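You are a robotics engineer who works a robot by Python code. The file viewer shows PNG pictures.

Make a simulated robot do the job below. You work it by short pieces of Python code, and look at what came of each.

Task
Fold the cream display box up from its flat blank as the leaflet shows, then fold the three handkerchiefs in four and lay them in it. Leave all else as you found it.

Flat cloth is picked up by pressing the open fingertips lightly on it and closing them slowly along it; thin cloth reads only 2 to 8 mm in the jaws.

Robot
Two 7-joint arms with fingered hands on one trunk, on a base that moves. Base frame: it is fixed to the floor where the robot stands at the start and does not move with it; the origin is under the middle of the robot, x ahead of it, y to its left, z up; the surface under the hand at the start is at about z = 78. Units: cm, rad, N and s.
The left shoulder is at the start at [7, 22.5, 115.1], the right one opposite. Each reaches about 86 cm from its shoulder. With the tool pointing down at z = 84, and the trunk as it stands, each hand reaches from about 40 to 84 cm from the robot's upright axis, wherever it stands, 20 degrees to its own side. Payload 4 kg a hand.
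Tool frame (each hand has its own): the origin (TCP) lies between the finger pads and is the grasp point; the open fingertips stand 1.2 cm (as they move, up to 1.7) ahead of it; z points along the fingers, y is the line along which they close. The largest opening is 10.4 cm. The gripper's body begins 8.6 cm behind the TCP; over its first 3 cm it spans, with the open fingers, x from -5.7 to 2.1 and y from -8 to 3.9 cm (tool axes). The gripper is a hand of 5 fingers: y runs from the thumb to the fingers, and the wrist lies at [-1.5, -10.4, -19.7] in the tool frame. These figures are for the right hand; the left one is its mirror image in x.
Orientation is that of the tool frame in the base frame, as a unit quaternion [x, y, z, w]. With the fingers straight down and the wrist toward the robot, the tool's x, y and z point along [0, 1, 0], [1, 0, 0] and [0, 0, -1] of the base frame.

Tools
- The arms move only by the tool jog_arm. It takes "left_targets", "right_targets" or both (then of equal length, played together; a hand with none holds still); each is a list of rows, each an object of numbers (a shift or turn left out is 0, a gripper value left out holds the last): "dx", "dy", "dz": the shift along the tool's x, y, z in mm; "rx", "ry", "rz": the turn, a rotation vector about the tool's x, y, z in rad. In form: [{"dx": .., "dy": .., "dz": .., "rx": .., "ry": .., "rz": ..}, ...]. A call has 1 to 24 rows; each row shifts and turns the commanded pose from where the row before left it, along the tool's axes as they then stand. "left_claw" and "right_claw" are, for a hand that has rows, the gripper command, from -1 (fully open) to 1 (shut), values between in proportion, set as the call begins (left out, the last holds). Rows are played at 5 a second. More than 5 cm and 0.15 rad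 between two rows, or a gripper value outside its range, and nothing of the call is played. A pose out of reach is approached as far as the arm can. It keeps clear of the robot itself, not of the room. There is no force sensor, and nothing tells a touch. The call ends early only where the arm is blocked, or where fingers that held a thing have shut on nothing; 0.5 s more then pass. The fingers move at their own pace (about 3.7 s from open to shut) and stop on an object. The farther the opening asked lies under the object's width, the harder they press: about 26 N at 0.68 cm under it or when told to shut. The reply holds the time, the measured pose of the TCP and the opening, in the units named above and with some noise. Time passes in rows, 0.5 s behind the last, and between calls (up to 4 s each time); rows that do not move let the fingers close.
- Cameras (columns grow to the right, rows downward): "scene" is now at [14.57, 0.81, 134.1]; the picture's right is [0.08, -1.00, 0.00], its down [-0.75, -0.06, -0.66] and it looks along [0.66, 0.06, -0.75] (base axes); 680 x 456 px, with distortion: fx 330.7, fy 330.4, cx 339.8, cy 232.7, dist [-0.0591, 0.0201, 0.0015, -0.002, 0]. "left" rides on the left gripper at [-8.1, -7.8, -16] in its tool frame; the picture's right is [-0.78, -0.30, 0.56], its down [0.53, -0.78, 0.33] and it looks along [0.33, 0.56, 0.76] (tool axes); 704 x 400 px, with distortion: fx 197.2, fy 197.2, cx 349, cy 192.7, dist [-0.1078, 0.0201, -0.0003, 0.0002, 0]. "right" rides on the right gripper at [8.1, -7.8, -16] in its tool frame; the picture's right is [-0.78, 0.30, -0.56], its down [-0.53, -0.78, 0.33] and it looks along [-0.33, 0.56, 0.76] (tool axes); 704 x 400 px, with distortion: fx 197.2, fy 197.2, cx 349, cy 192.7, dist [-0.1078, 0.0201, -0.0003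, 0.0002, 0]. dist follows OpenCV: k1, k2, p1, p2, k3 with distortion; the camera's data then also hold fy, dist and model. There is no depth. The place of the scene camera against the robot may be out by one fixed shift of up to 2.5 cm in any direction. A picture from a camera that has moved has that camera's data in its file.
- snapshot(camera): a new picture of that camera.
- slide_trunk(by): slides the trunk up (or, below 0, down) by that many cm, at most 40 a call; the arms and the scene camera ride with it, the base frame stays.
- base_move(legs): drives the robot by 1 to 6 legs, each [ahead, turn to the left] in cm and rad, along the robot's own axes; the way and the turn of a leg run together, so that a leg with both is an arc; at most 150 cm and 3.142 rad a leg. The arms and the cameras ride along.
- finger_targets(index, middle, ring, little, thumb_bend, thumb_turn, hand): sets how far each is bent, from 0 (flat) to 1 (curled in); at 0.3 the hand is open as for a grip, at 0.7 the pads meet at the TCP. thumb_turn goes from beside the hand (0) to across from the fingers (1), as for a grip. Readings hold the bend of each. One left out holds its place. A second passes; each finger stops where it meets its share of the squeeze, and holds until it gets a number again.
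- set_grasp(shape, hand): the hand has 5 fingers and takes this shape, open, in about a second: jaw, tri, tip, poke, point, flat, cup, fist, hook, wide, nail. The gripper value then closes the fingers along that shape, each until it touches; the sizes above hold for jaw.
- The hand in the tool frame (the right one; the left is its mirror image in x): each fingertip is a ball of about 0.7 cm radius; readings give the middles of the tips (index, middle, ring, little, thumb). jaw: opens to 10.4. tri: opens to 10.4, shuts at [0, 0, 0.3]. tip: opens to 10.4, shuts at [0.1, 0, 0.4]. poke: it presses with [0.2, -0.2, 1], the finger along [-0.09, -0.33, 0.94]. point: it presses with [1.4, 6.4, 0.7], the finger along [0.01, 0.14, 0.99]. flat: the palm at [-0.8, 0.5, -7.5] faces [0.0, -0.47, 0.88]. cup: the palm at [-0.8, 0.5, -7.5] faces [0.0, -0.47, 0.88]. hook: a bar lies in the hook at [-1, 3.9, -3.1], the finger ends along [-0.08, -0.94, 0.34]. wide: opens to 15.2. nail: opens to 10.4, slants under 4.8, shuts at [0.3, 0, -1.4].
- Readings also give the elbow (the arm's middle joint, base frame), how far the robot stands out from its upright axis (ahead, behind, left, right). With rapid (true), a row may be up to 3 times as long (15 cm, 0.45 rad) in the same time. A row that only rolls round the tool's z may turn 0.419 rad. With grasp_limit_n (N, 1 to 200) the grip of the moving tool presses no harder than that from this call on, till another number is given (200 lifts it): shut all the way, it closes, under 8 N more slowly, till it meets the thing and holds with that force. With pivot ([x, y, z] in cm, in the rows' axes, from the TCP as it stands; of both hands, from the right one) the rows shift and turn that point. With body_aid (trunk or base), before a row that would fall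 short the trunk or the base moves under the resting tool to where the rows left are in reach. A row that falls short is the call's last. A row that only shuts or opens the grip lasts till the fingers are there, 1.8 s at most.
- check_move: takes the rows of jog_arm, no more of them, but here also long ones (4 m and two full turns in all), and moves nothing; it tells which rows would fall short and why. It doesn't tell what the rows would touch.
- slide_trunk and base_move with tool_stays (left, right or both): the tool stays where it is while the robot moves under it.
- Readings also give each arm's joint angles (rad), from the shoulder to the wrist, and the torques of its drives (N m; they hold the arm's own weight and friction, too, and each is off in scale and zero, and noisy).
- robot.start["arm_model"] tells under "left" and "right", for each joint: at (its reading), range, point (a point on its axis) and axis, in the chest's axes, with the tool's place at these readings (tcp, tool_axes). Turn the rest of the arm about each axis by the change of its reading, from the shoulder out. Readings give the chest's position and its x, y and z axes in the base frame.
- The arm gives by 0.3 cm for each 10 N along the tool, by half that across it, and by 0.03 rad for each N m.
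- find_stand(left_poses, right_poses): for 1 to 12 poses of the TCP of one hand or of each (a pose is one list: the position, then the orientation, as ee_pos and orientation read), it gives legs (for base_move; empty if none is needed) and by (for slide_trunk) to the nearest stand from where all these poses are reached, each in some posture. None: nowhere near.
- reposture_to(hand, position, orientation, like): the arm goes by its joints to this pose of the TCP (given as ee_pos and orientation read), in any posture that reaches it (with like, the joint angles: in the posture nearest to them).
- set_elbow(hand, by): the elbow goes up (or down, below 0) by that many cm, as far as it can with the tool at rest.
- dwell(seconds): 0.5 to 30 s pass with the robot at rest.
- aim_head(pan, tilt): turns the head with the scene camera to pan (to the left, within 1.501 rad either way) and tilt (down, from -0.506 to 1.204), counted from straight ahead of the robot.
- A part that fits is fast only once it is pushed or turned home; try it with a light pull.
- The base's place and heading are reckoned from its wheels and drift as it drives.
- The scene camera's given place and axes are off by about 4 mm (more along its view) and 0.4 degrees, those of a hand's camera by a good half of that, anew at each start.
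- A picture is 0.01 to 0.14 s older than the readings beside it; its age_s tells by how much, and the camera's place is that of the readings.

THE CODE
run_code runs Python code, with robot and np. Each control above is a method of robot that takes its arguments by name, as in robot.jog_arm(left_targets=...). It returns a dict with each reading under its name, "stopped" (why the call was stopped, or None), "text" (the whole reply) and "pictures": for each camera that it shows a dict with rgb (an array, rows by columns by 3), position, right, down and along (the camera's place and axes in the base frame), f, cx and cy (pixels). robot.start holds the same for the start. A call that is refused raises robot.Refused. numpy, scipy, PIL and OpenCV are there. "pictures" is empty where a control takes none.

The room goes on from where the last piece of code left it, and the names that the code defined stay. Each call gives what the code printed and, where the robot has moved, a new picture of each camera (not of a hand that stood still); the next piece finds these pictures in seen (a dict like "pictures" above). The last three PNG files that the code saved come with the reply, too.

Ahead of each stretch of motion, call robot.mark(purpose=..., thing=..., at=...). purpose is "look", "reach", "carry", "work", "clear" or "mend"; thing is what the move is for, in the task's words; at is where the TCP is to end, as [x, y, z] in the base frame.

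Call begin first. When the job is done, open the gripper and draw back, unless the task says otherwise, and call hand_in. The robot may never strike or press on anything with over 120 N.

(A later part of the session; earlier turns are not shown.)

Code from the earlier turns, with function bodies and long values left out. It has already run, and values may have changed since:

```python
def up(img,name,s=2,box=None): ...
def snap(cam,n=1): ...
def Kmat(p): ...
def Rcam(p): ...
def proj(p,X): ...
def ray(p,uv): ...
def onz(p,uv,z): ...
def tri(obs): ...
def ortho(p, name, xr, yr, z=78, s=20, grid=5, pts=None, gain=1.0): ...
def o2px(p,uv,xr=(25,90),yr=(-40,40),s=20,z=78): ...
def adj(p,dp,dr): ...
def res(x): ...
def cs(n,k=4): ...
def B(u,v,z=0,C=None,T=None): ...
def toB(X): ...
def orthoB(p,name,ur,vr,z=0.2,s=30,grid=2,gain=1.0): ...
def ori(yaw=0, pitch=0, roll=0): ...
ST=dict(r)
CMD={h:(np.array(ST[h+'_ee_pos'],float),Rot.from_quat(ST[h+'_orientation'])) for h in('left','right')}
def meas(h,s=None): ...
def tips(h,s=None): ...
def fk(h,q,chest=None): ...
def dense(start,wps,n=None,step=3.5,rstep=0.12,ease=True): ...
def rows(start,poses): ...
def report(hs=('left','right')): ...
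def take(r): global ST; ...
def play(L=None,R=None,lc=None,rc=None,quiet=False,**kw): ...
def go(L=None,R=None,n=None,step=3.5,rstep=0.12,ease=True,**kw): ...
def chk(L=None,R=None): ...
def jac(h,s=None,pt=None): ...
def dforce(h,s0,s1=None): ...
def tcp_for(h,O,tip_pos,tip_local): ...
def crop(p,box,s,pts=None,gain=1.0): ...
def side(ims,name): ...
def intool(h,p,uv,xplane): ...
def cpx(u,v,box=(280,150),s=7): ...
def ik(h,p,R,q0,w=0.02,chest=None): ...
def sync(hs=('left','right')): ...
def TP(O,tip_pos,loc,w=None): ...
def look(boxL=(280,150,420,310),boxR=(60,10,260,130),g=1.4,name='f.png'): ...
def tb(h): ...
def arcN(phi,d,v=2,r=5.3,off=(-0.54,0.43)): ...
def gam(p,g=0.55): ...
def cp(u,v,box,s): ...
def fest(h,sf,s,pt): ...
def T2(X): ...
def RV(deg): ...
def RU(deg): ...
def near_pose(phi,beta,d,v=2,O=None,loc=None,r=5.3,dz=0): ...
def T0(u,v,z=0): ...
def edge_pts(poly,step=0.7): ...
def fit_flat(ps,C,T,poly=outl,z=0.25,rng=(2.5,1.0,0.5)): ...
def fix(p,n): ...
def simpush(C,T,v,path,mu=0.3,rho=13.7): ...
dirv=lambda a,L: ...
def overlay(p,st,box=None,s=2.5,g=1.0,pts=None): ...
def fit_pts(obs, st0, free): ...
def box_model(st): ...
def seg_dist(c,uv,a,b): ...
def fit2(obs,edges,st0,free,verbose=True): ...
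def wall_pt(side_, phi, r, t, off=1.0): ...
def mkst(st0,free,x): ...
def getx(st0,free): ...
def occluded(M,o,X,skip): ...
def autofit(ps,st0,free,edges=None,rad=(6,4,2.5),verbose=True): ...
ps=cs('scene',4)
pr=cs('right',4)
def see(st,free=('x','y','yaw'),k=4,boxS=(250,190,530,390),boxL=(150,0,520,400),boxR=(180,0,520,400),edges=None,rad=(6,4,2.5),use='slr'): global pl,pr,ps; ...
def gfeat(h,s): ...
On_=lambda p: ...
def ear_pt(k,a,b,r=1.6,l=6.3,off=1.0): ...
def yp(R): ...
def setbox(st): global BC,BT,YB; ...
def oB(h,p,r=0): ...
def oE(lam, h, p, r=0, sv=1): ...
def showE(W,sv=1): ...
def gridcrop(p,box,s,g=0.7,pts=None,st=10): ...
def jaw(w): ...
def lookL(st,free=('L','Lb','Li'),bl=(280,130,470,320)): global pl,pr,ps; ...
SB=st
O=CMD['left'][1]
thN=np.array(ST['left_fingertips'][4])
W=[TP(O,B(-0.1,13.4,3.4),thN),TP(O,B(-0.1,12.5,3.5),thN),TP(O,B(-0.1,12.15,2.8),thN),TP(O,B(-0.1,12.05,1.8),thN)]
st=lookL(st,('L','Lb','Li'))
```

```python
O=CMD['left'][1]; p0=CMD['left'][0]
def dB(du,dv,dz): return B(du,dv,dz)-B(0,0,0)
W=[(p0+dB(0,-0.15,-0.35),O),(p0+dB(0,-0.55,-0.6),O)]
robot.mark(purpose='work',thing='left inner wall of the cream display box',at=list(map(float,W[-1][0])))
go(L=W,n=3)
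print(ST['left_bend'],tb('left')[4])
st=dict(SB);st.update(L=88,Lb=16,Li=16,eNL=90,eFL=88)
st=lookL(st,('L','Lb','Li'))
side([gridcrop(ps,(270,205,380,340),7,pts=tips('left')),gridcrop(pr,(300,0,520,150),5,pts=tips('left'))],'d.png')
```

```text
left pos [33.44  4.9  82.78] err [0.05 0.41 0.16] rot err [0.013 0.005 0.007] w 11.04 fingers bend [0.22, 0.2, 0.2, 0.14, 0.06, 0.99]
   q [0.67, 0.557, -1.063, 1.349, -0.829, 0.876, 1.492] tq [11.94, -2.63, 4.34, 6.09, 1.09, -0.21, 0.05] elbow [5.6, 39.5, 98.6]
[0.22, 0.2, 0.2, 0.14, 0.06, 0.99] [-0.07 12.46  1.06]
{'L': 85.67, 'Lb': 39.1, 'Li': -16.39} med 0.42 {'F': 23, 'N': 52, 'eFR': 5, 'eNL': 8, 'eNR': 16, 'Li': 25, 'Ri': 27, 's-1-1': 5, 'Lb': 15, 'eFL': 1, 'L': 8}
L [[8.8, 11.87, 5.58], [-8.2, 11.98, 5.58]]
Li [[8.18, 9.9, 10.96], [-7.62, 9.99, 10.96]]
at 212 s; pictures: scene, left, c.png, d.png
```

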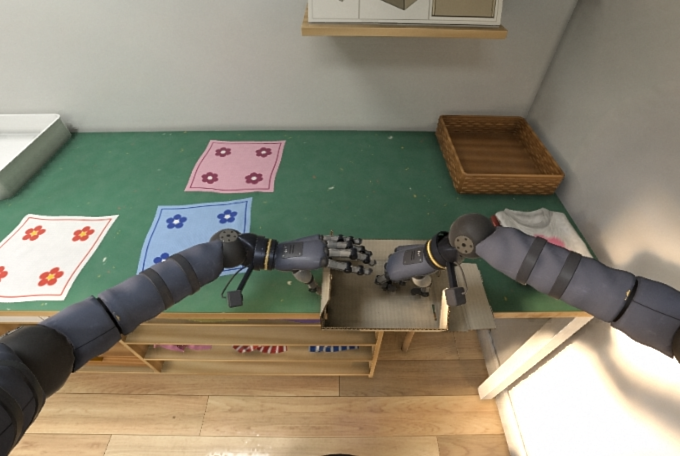

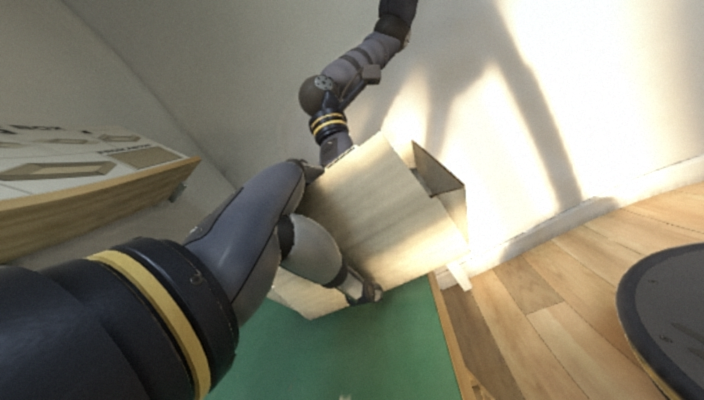

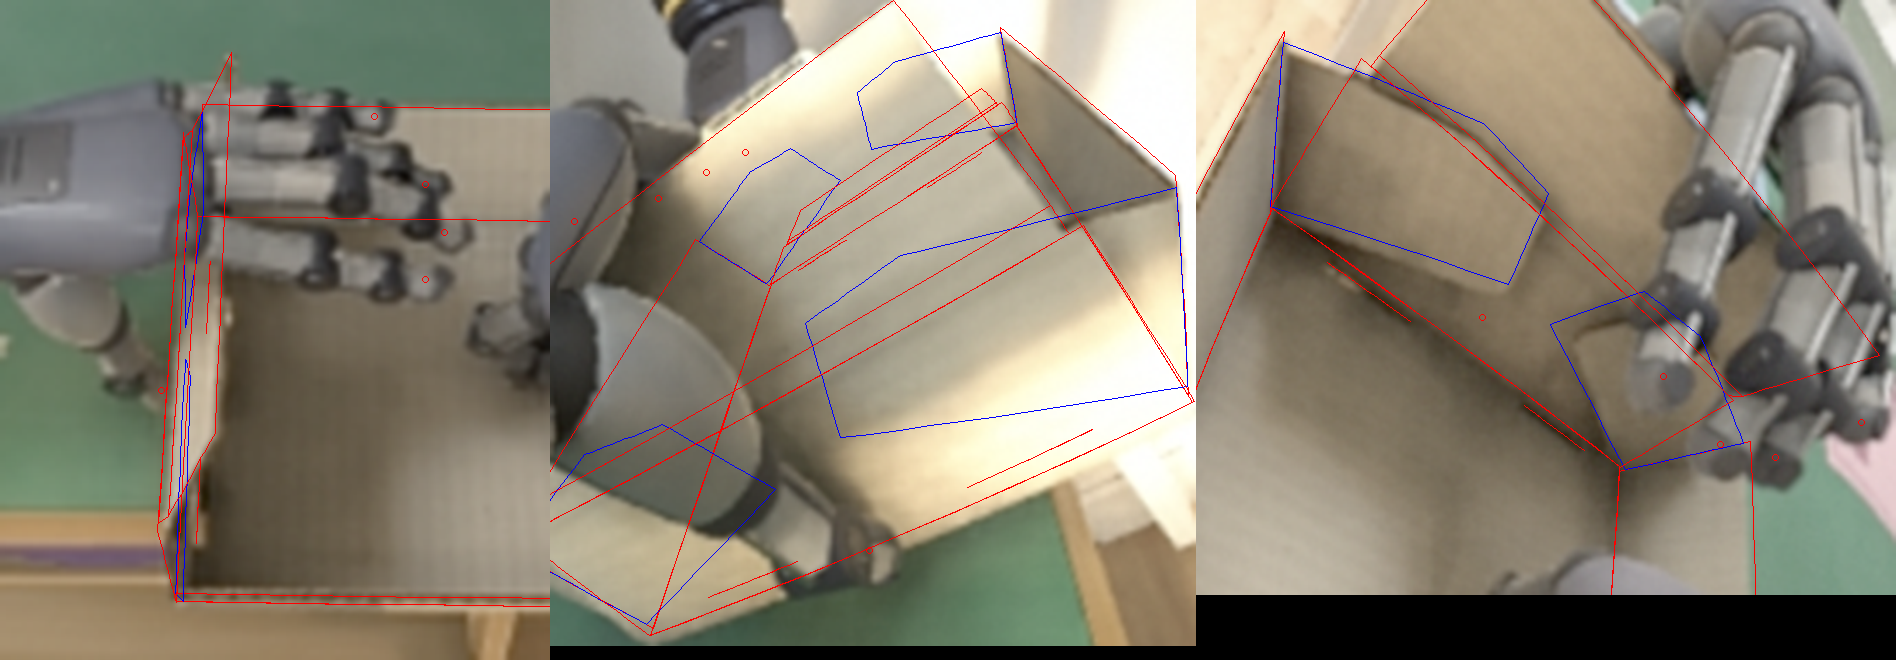

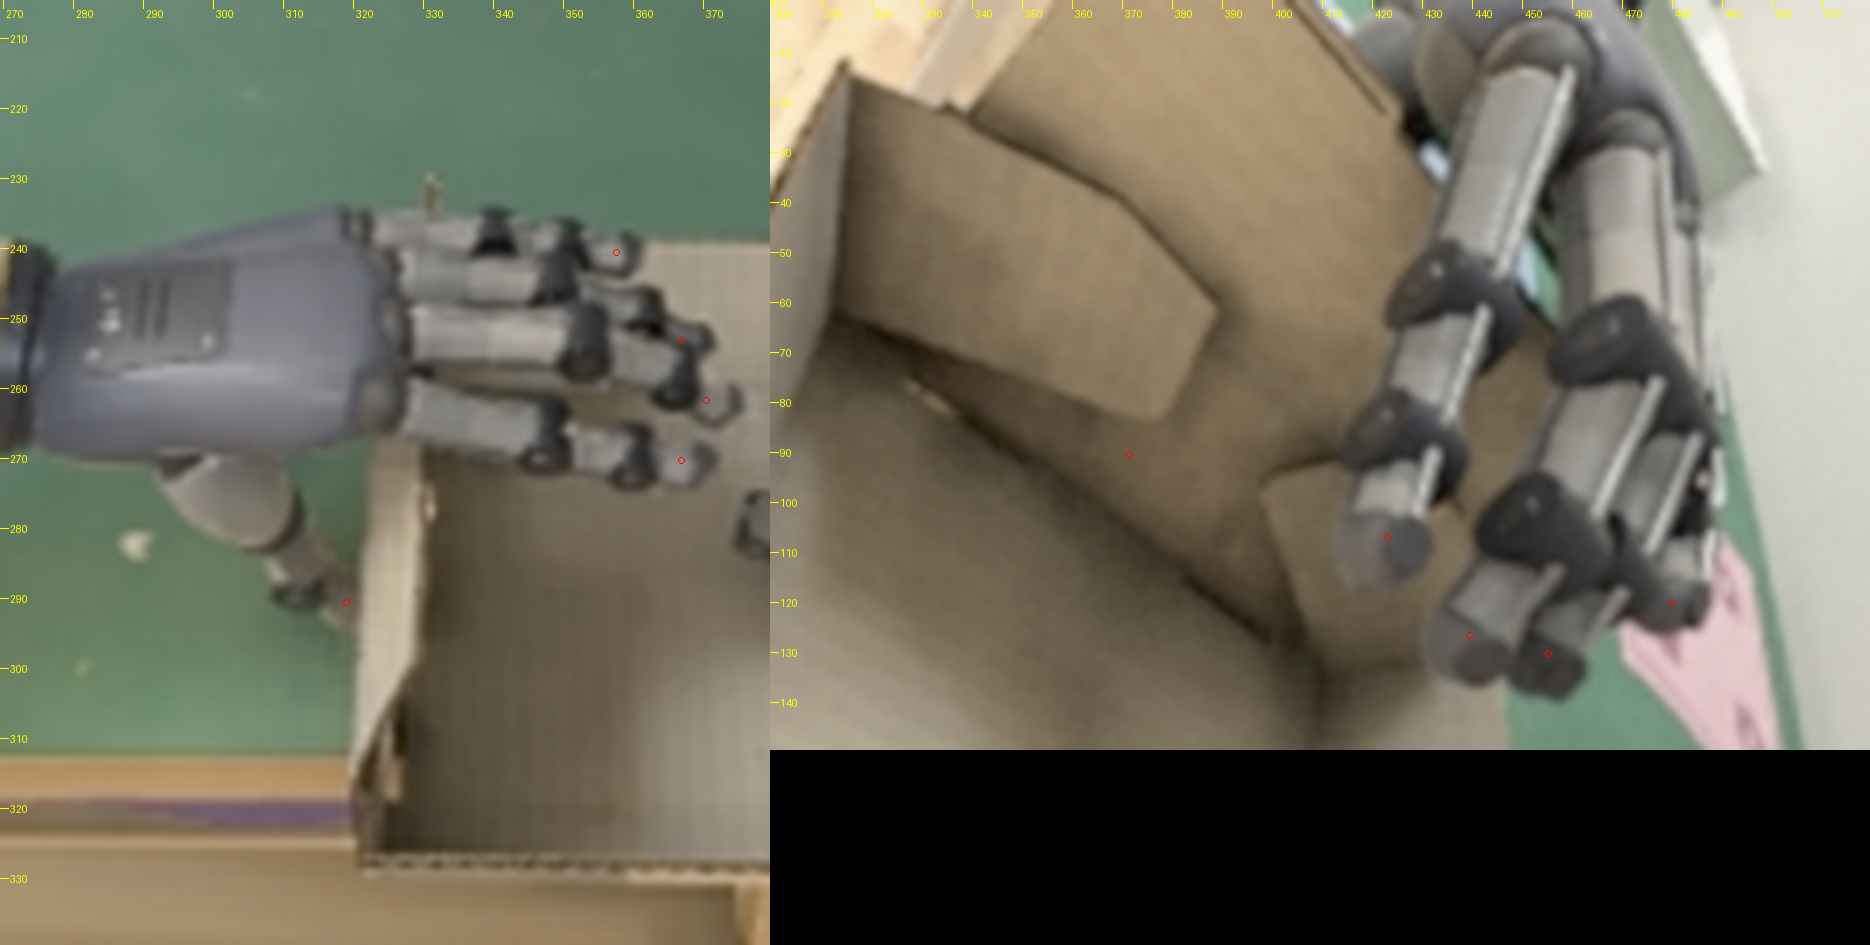

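```python
O=oE(0,-90,46); thF=np.array([0,-1.9,0.35])
W=[TP(O,B(-0.1,12.5,3.8),thF)]
robot.mark(purpose='mend',thing='left inner wall of the cream display box',at=list(map(float,W[-1][0])))
go(L=W,n=4,quiet=True)
take(robot.finger_targets(index=0.08,middle=0.08,ring=0.08,little=0.08,thumb_bend=0.62,hand='left'))
report(['left']);print(ST['left_fingertips']);print(tb('left'))
st=dict(SB);st.update(L=84,Lb=12,Li=12,eNL=88,eFL=88)
st=lookL(st,('L','Lb','Li'))
side([gridcrop(ps,(250,205,380,340),6,pts=tips('left')),gridcrop(pr,(300,0,520,150),5,pts=tips('left'))],'d.png')
```

```text
left pos [32.9   8.01 83.34] err [ 0.02 -0.07 -0.07] rot err [ 0.006  0.001 -0.   ] w 10.21 fingers bend [0.16, 0.08, 0.08, 0.08, 0.33, 0.99]
   q [0.609, 0.59, -0.976, 1.302, -0.723, 1.002, 1.374] tq [13.0, 2.53, 5.79, 5.06, 1.2, 0.38, 0.13] elbow [3.9, 40.3, 98.1]
[[-0.88, 7.73, -0.65], [1.09, 9.43, -0.96], [3.09, 8.91, -1.52], [5.05, 7.19, -3.12], [-0.3, -3.92, 0.61]]
[[-0.97  6.43 11.32]
 [ 1.    5.46 12.76]
 [ 3.    6.22 12.78]
 [ 4.96  8.57 12.66]
 [-0.39 13.66  2.11]]
{'L': 69.42, 'Lb': 43.78, 'Li': -1.12} med 0.55 {'F': 27, 'N': 58, 'eFR': 5, 'eNR': 18, 'Ri': 27, 's-1-1': 6, 'Lb': 7, 'eNL': 12, 'Li': 12, 'L': 3, 'eFL': 1}
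L [[8.8, 13.35, 5.26], [-8.19, 13.45, 5.26]]
Li [[8.19, 11.18, 10.58], [-7.61, 11.28, 10.58]]
at 215 s; pictures: scene, left, c.png, d.png
```

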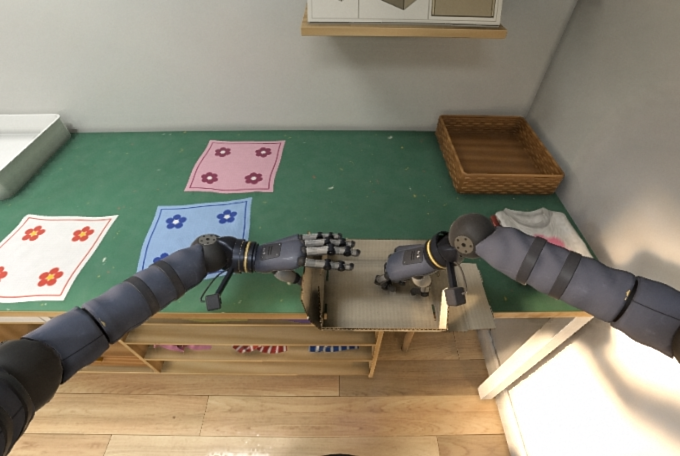

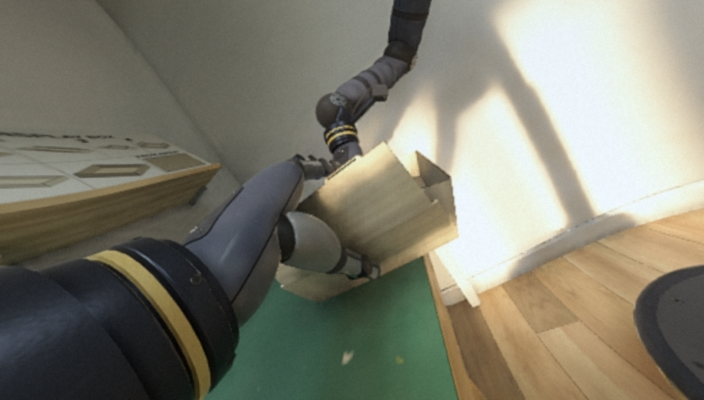

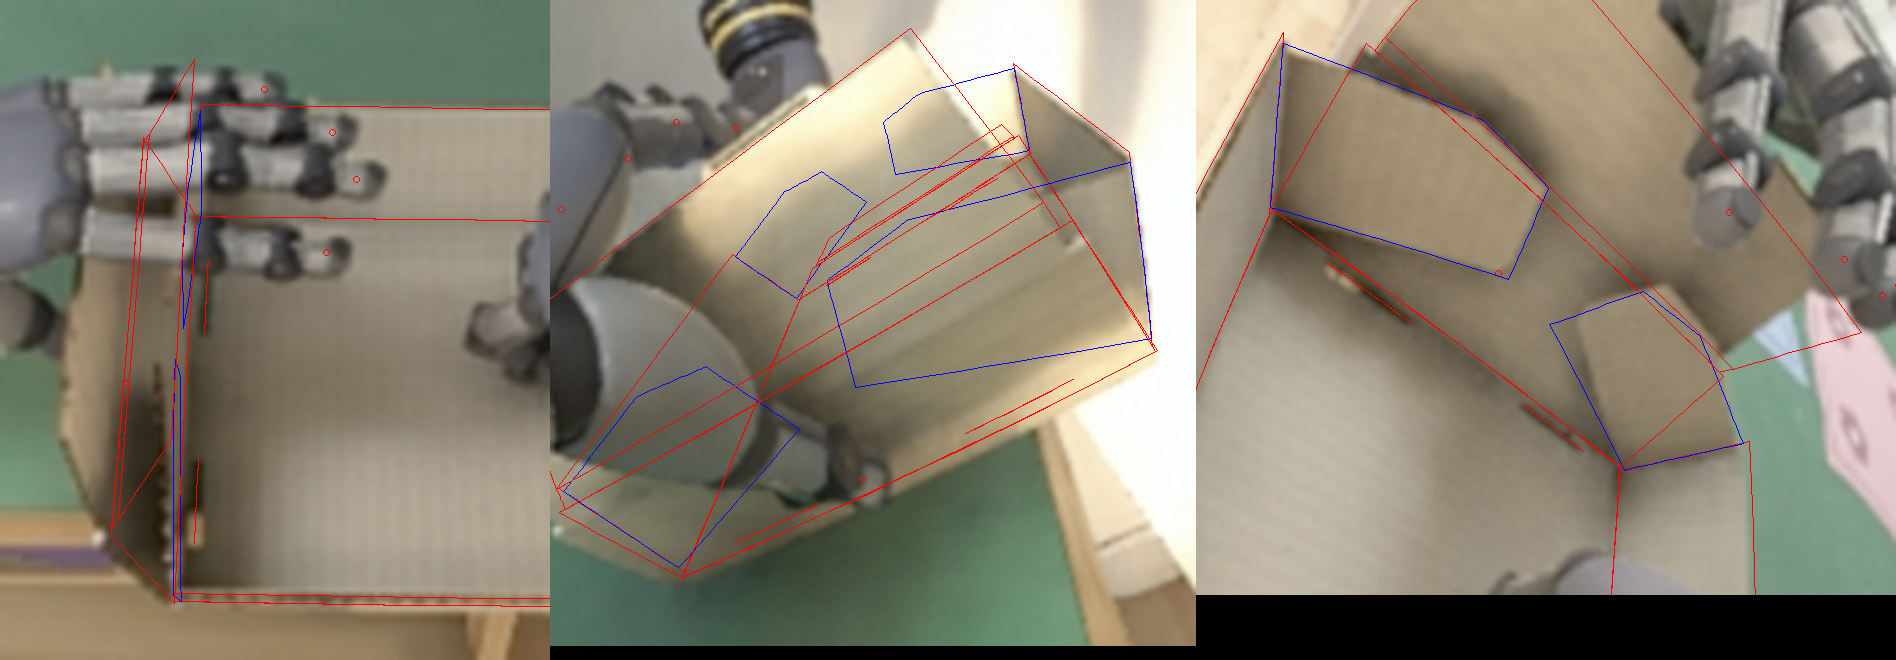

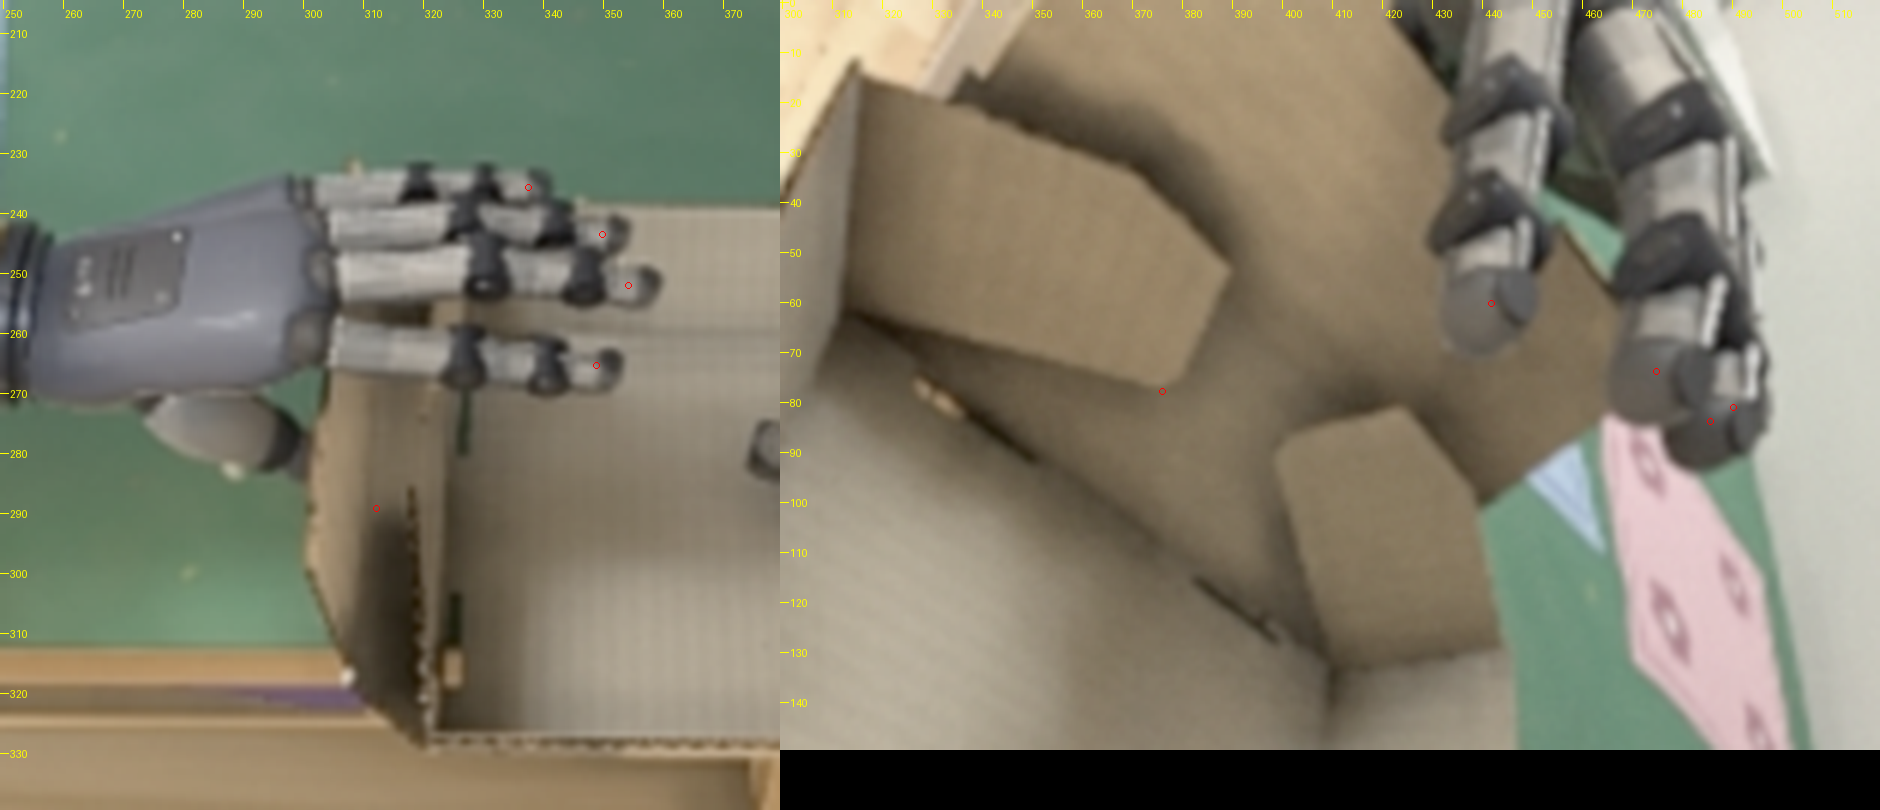

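```python
r=robot.snapshot(camera='scene'); print(r.keys()); print(r['text'][:900])
st=dict(SB);st.update(L=58,Lb=12,Li=12,eNL=84,eFL=84)
st=lookL(st,('L','Lb','Li'))
```

```text
dict_keys(['stopped', 'text', 'taken', 'pictures'])
taken
{'L': 62.0, 'Lb': 34.33, 'Li': -13.55} med 0.48 {'F': 27, 'N': 58, 'eFR': 5, 'eNR': 18, 'Li': 26, 'Ri': 27, 's-1-1': 6, 'Lb': 9, 'eNL': 8, 'L': 5, 'eFL': 2}
L [[8.81, 13.98, 4.97], [-8.19, 14.08, 4.97]]
Li [[8.21, 14.55, 10.68], [-7.59, 14.65, 10.68]]
at 215 s; pictures: c.png
```

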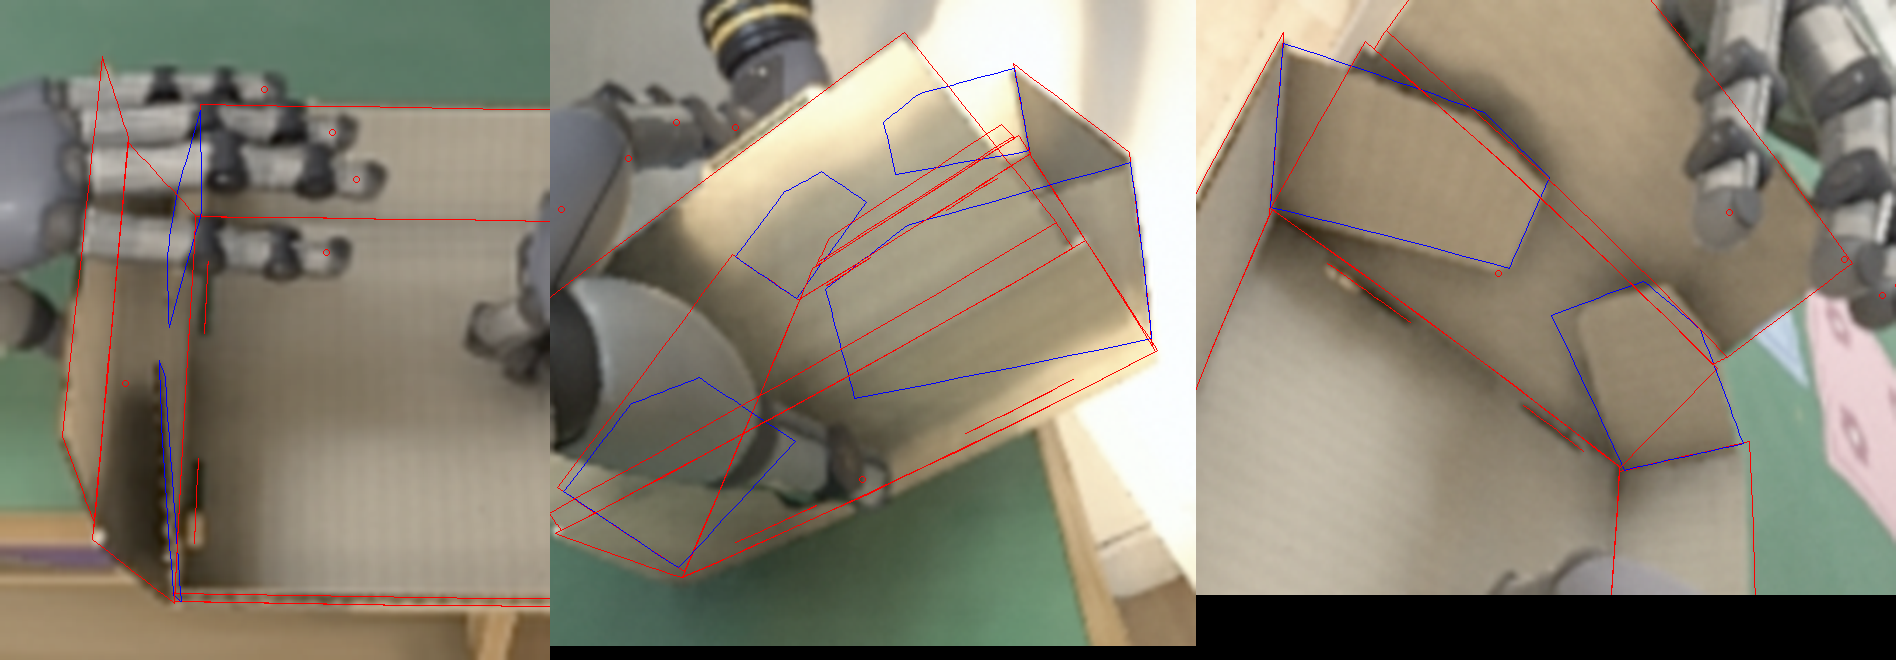

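```python
thF=np.array(ST['left_fingertips'][4]); O=oE(0,-90,48)
W=[TP(O,B(-0.4,13.3,2.7),thF),TP(O,B(-0.4,12.5,2.6),thF),TP(O,B(-0.4,12.3,2.0),thF),TP(O,B(-0.4,12.2,1.3),thF)]
robot.mark(purpose='mend',thing='left inner wall of the cream display box',at=list(map(float,W[-1][0])))
go(L=W,n=7)
print(ST['left_fingertips']);print(tb('left'))
st=dict(SB);st.update(L=87,Lb=15,Li=15,eNL=88,eFL=88)
st=lookL(st,('L','Lb','Li'))
side([gridcrop(ps,(250,205,380,340),6,pts=tips('left')),gridcrop(pr,(300,0,520,150),5,pts=tips('left'))],'d.png')
```

```text
left pos [33.1   6.89 82.8 ] err [0.03 0.2  0.18] rot err [0.005 0.001 0.   ] w 11.31 fingers bend [0.08, 0.08, 0.08, 0.08, 0.33, 1.0]
   q [0.597, 0.548, -0.967, 1.26, -0.703, 1.014, 1.333] tq [11.21, -0.03, 3.97, 6.24, 0.94, 0.15, 0.08] elbow [4.1, 39.2, 97.3]
[[-0.98, 8.54, -1.33], [1.09, 9.43, -0.96], [3.09, 8.91, -1.52], [5.05, 7.19, -3.12], [-0.19, -4.03, 0.61]]
[[-1.02  5.46 12.01]
 [ 1.05  4.59 12.42]
 [ 3.05  5.35 12.41]
 [ 5.01  7.69 12.21]
 [-0.24 12.49  1.41]]
{'L': 84.19, 'Lb': 39.13, 'Li': -16.09} med 0.41 {'F': 25, 'N': 54, 'eFR': 5, 'eNL': 12, 'eNR': 17, 'Li': 29, 'Ri': 27, 's-1-1': 6, 'Lb': 21, 'eFL': 1, 'L': 7}
L [[8.8, 12.01, 5.57], [-8.2, 12.11, 5.57]]
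Li [[8.18, 10.15, 10.99], [-7.61, 10.24, 10.99]]
at 216 s; pictures: scene, left, c.png, d.png
```

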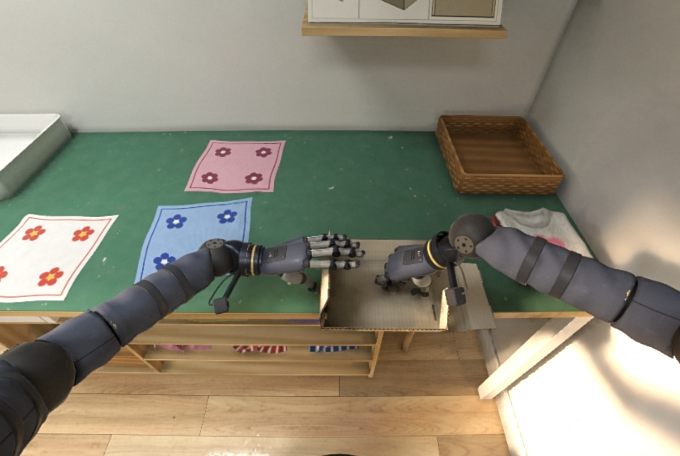

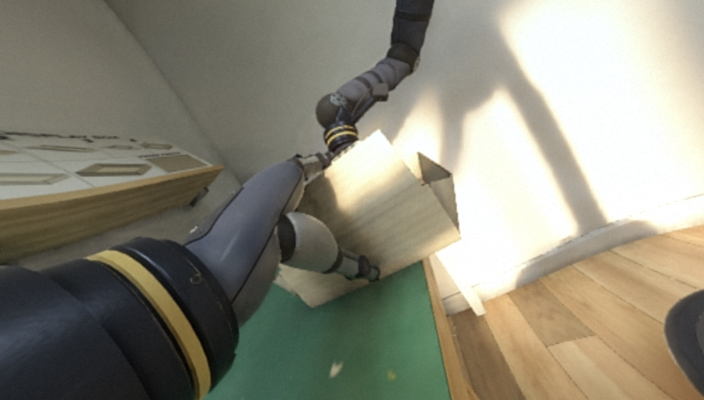

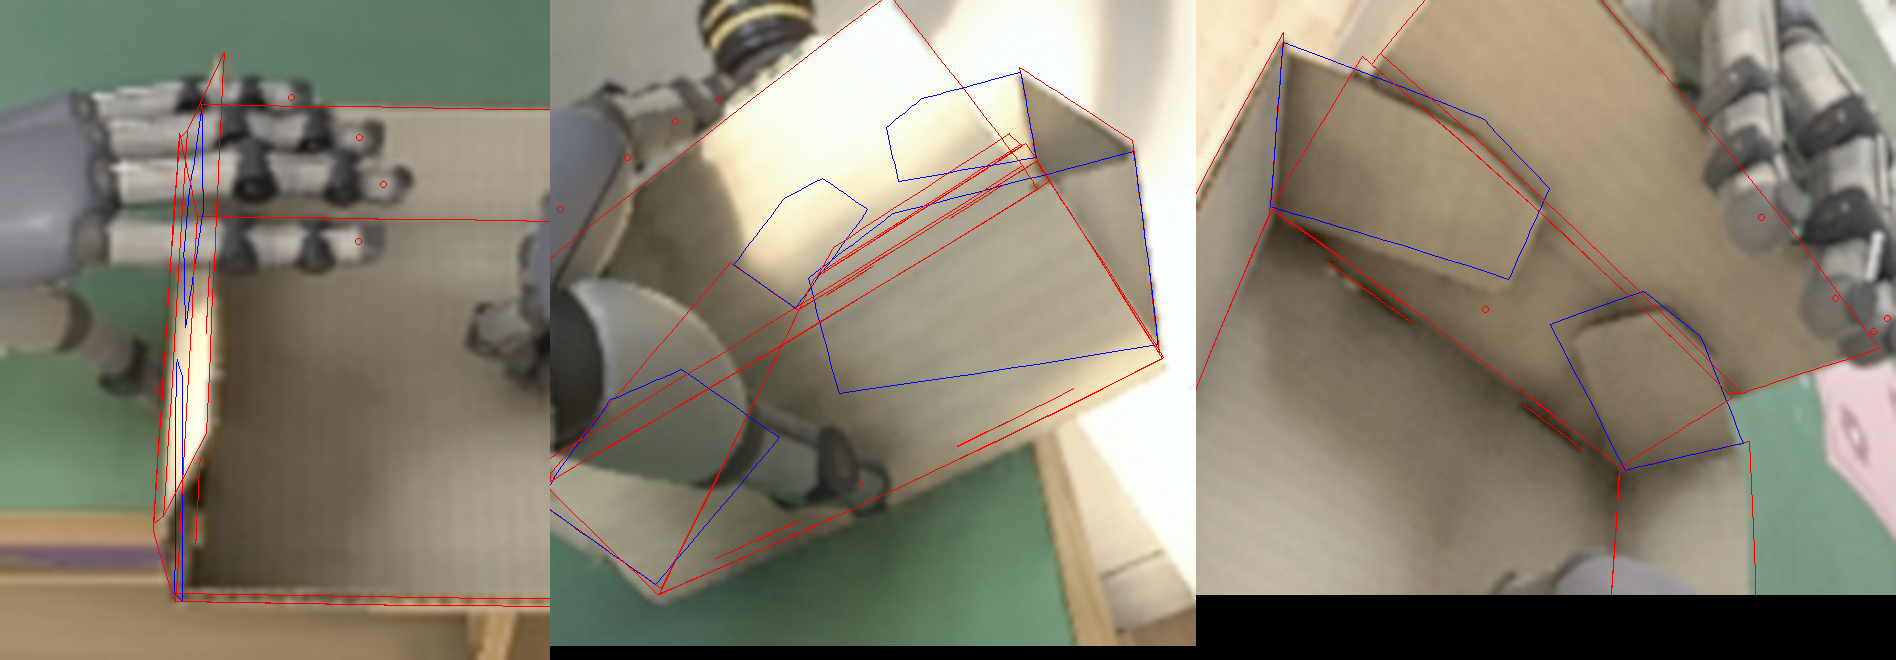

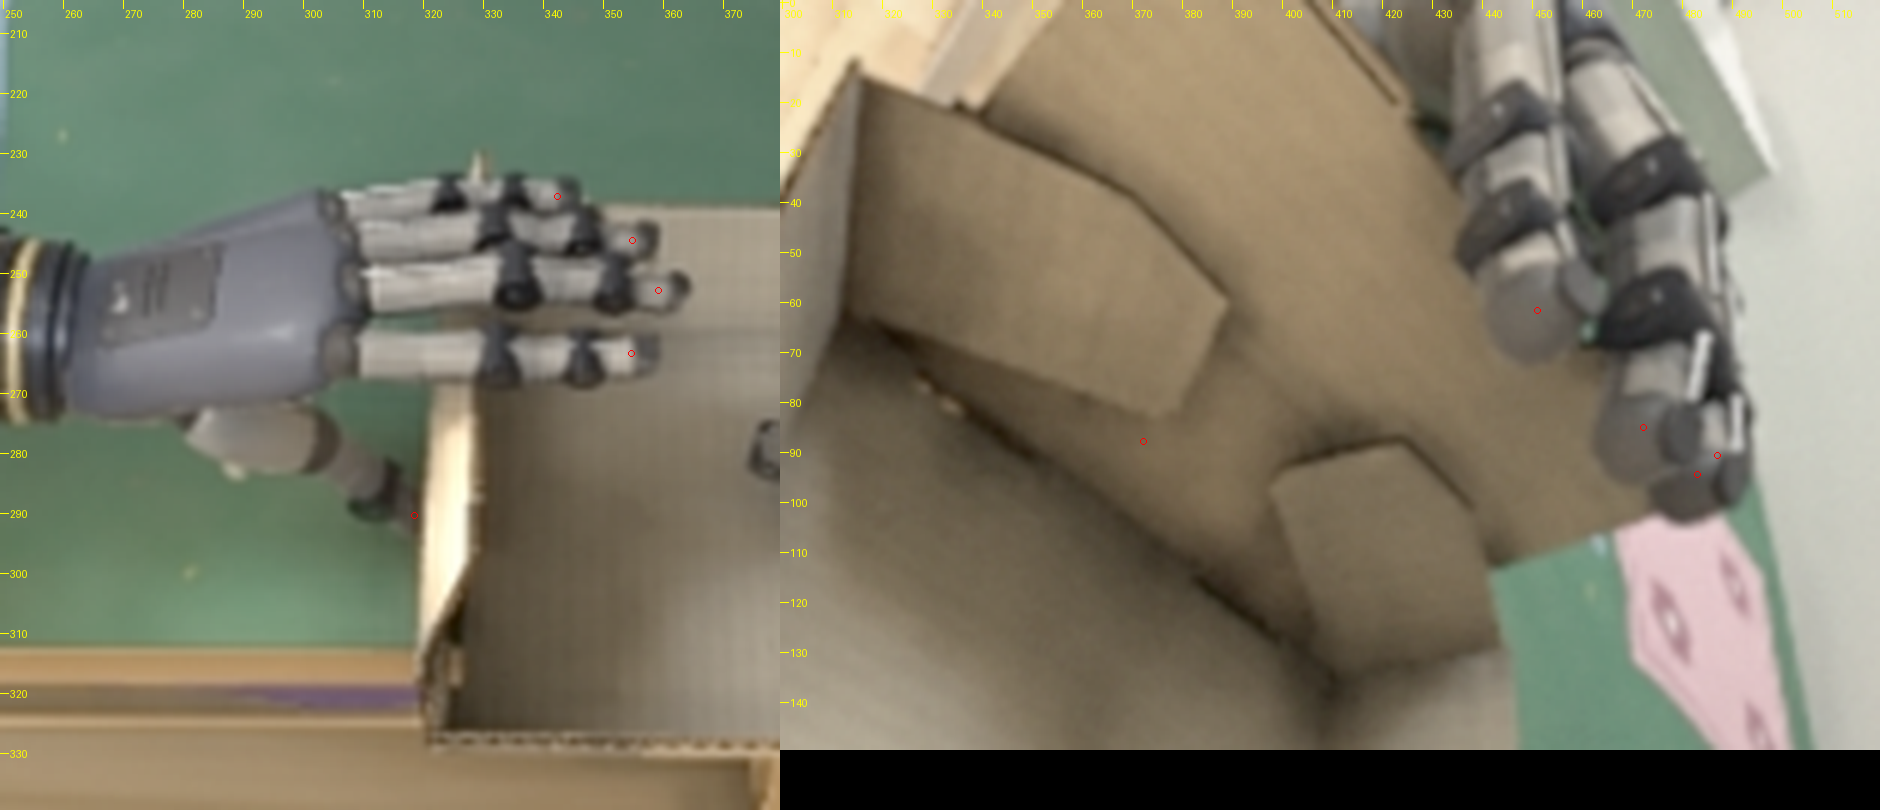

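```python
robot.mark(purpose='work',thing='left inner wall of the cream display box',at=list(map(float,CMD['left'][0]+dB(0,-2.6,-2.0))))
take(robot.finger_targets(thumb_turn=0.1,thumb_bend=0.15,hand='left'))
report(['left']);print(ST['left_fingertips']);print(tb('left'))
st=lookL(st,('L','Lb','Li'))
side([gridcrop(ps,(250,205,380,340),6,pts=tips('left')),gridcrop(pr,(300,0,520,150),5,pts=tips('left'))],'d.png')
```

```text
left pos [33.21  6.8  82.83] err [0.14 0.11 0.21] rot err [ 0.004 -0.008 -0.   ] w 12.31 fingers bend [0.08, 0.08, 0.08, 0.08, 0.21, 0.85]
   q [0.599, 0.545, -0.965, 1.255, -0.703, 1.018, 1.325] tq [9.78, 1.36, 3.75, 5.52, 0.82, 0.54, 0.47] elbow [4.2, 39.1, 97.3]
[[-0.98, 8.54, -1.33], [1.09, 9.43, -0.96], [3.09, 8.91, -1.52], [5.05, 7.19, -3.12], [-3.41, -4.89, 0.02]]
[[-0.99  5.37 12.04]
 [ 1.08  4.5  12.47]
 [ 3.08  5.26 12.48]
 [ 5.04  7.6  12.29]
 [-3.33 13.39  1.17]]
{'L': 82.51, 'Lb': 28.95, 'Li': -9.86} med 0.46 {'F': 26, 'N': 58, 'eFR': 5, 'eNR': 18, 'Li': 6, 'Ri': 27, 's-1-1': 6, 'Lb': 8, 'L': 2, 'eFL': 2, 'eNL': 11}
L [[8.8, 12.16, 5.55], [-8.2, 12.27, 5.55]]
Li [[8.19, 10.91, 11.16], [-7.61, 11.0, 11.16]]
at 218 s; pictures: scene, left, c.png, d.png
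```

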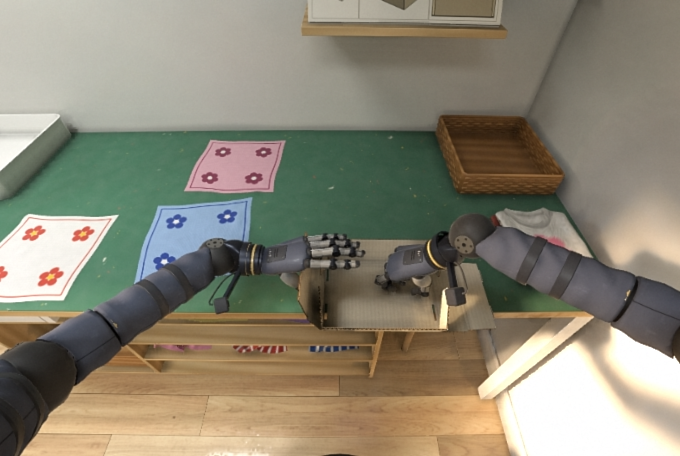

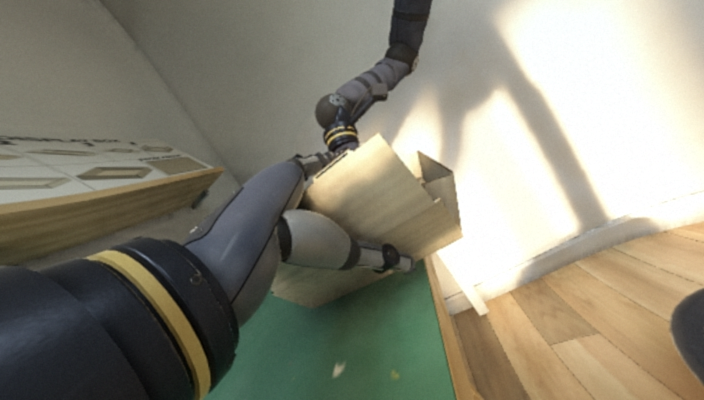

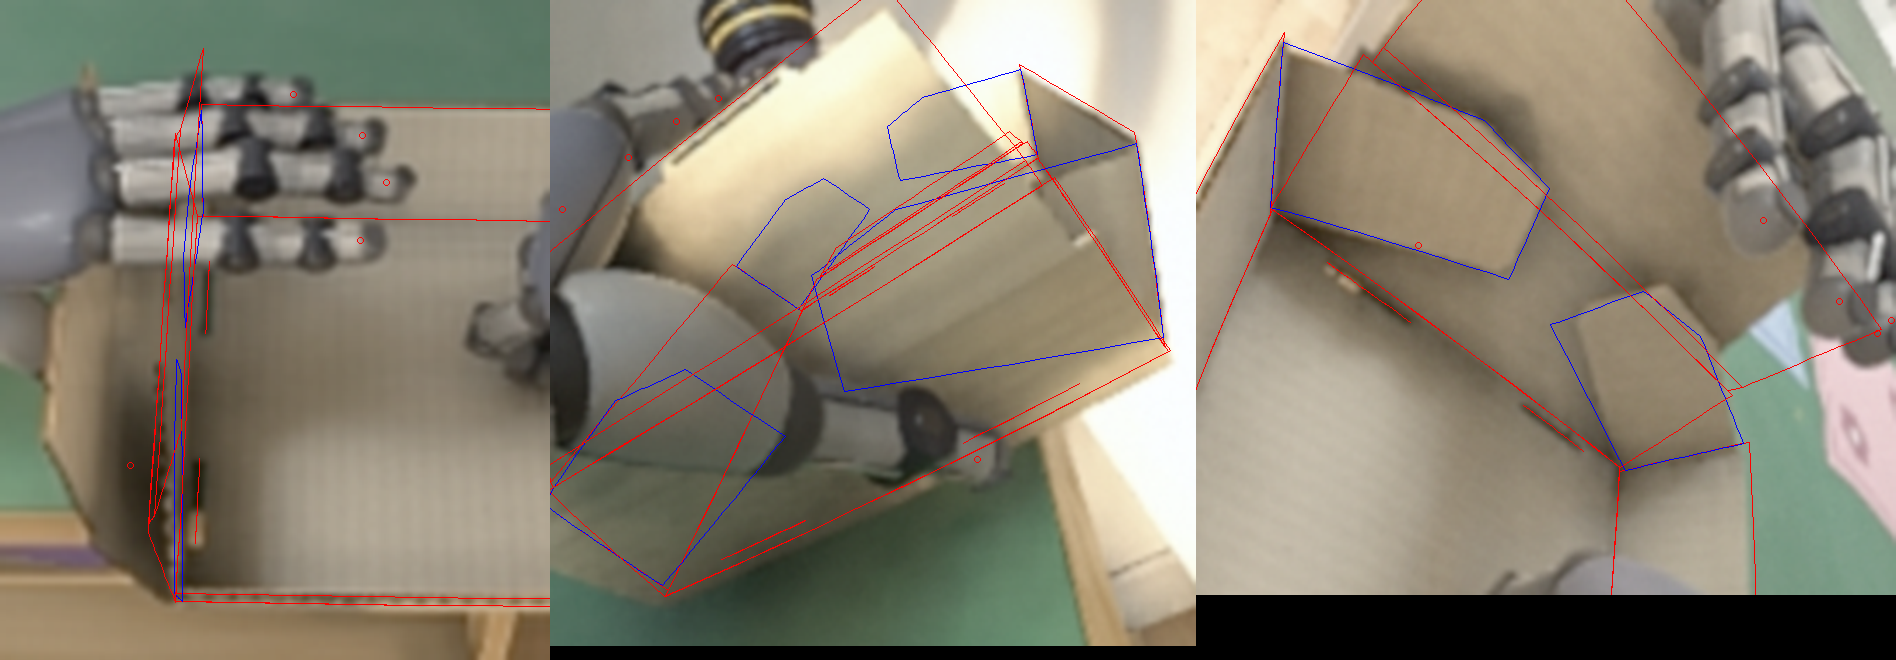

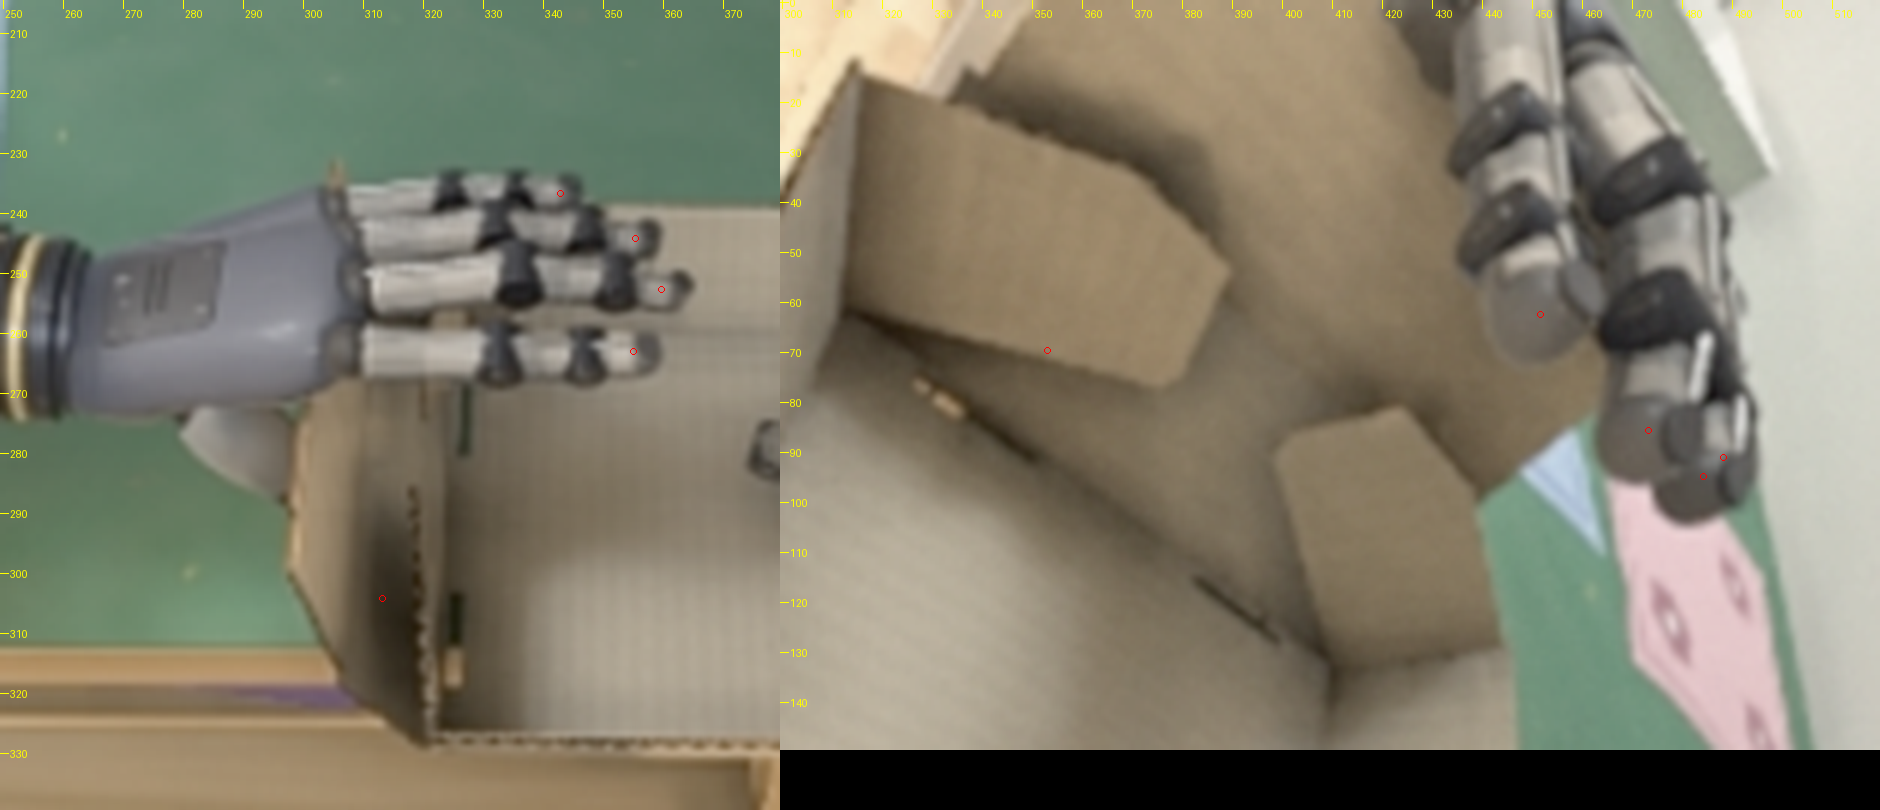

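```python
MIDF=np.array([1.09,9.43,-0.96])
W=[TP(oE(0,-90,44),B(0.6,6.5,14.0),MIDF),TP(oE(0,-90,39),B(0.2,14.0,13.6),MIDF),TP(oE(0,-90,36),B(0.0,19.0,11.8),MIDF)]
q=np.array(ST['left_joint angles'])
for p,O in W:
    o=ik('left',p,O,q); q=o[0]; print(o)
robot.mark(purpose='mend',thing='left inner wall of the cream display box',at=list(map(float,W[-1][0])))
go(L=W,step=2.5)
print(ST['left_fingertips']);print(tb('left'))
st.update(L=58,Lb=11,Li=11,eNL=84,eFL=84)
st=lookL(st,('L','Lb','Li'),bl=(330,100,520,290))
```

```text
(array([ 0.62,  0.65, -0.98,  1.38, -0.73,  0.98,  1.43]), 0.0, array([ 3.1, 41.9, 99.3]), array([31. , 30.4, 91.7]))
(array([ 0.63,  0.81, -0.96,  1.4 , -0.72,  1.07,  1.43]), 0.0, array([  0.7,  45.7, 102. ]), array([29.6, 37.7, 93.7]))
(array([ 0.62,  0.87, -0.95,  1.33, -0.72,  1.16,  1.38]), 0.0, array([ -0.4,  47. , 103.1]), array([28.7, 42.5, 93.3]))
left pos [29.91 22.36 83.39] err [-0.02 -0.08 -0.09] rot err [ 0.003 -0.001  0.002] w 15.58 fingers bend [0.07, 0.08, 0.08, 0.08, 0.23, 0.3]
   q [0.621, 0.874, -0.96, 1.335, -0.712, 1.155, 1.37] tq [12.24, 7.29, 6.45, 3.99, 1.09, 0.26, 0.18] elbow [-0.2, 47.1, 103.1]
[[-0.98, 8.74, -1.48], [1.09, 9.43, -0.96], [3.09, 8.91, -1.52], [5.05, 7.19, -3.12], [-9.54, -5.6, -5.19]]
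[[-2.100e+00  1.977e+01  1.171e+01]
 [-3.000e-02  1.891e+01  1.169e+01]
 [ 1.970e+00  1.966e+01  1.185e+01]
 [ 3.930e+00  2.200e+01  1.214e+01]
 [-1.068e+01  3.354e+01  6.300e+00]]
{'L': 54.82, 'Lb': 19.06, 'Li': -1.0} med 0.46 {'F': 34, 'N': 61, 'eFL': 7, 'eFR': 7, 'eNR': 19, 'Li': 47, 'Ri': 27, 's-1-1': 6, 'Lb': 29, 'eNL': 7, 'L': 13}
L [[8.81, 14.55, 4.62], [-8.19, 14.65, 4.62]]
Li [[8.22, 16.24, 10.12], [-7.58, 16.33, 10.12]]
at 220 s; pictures: scene, left, c.png
```

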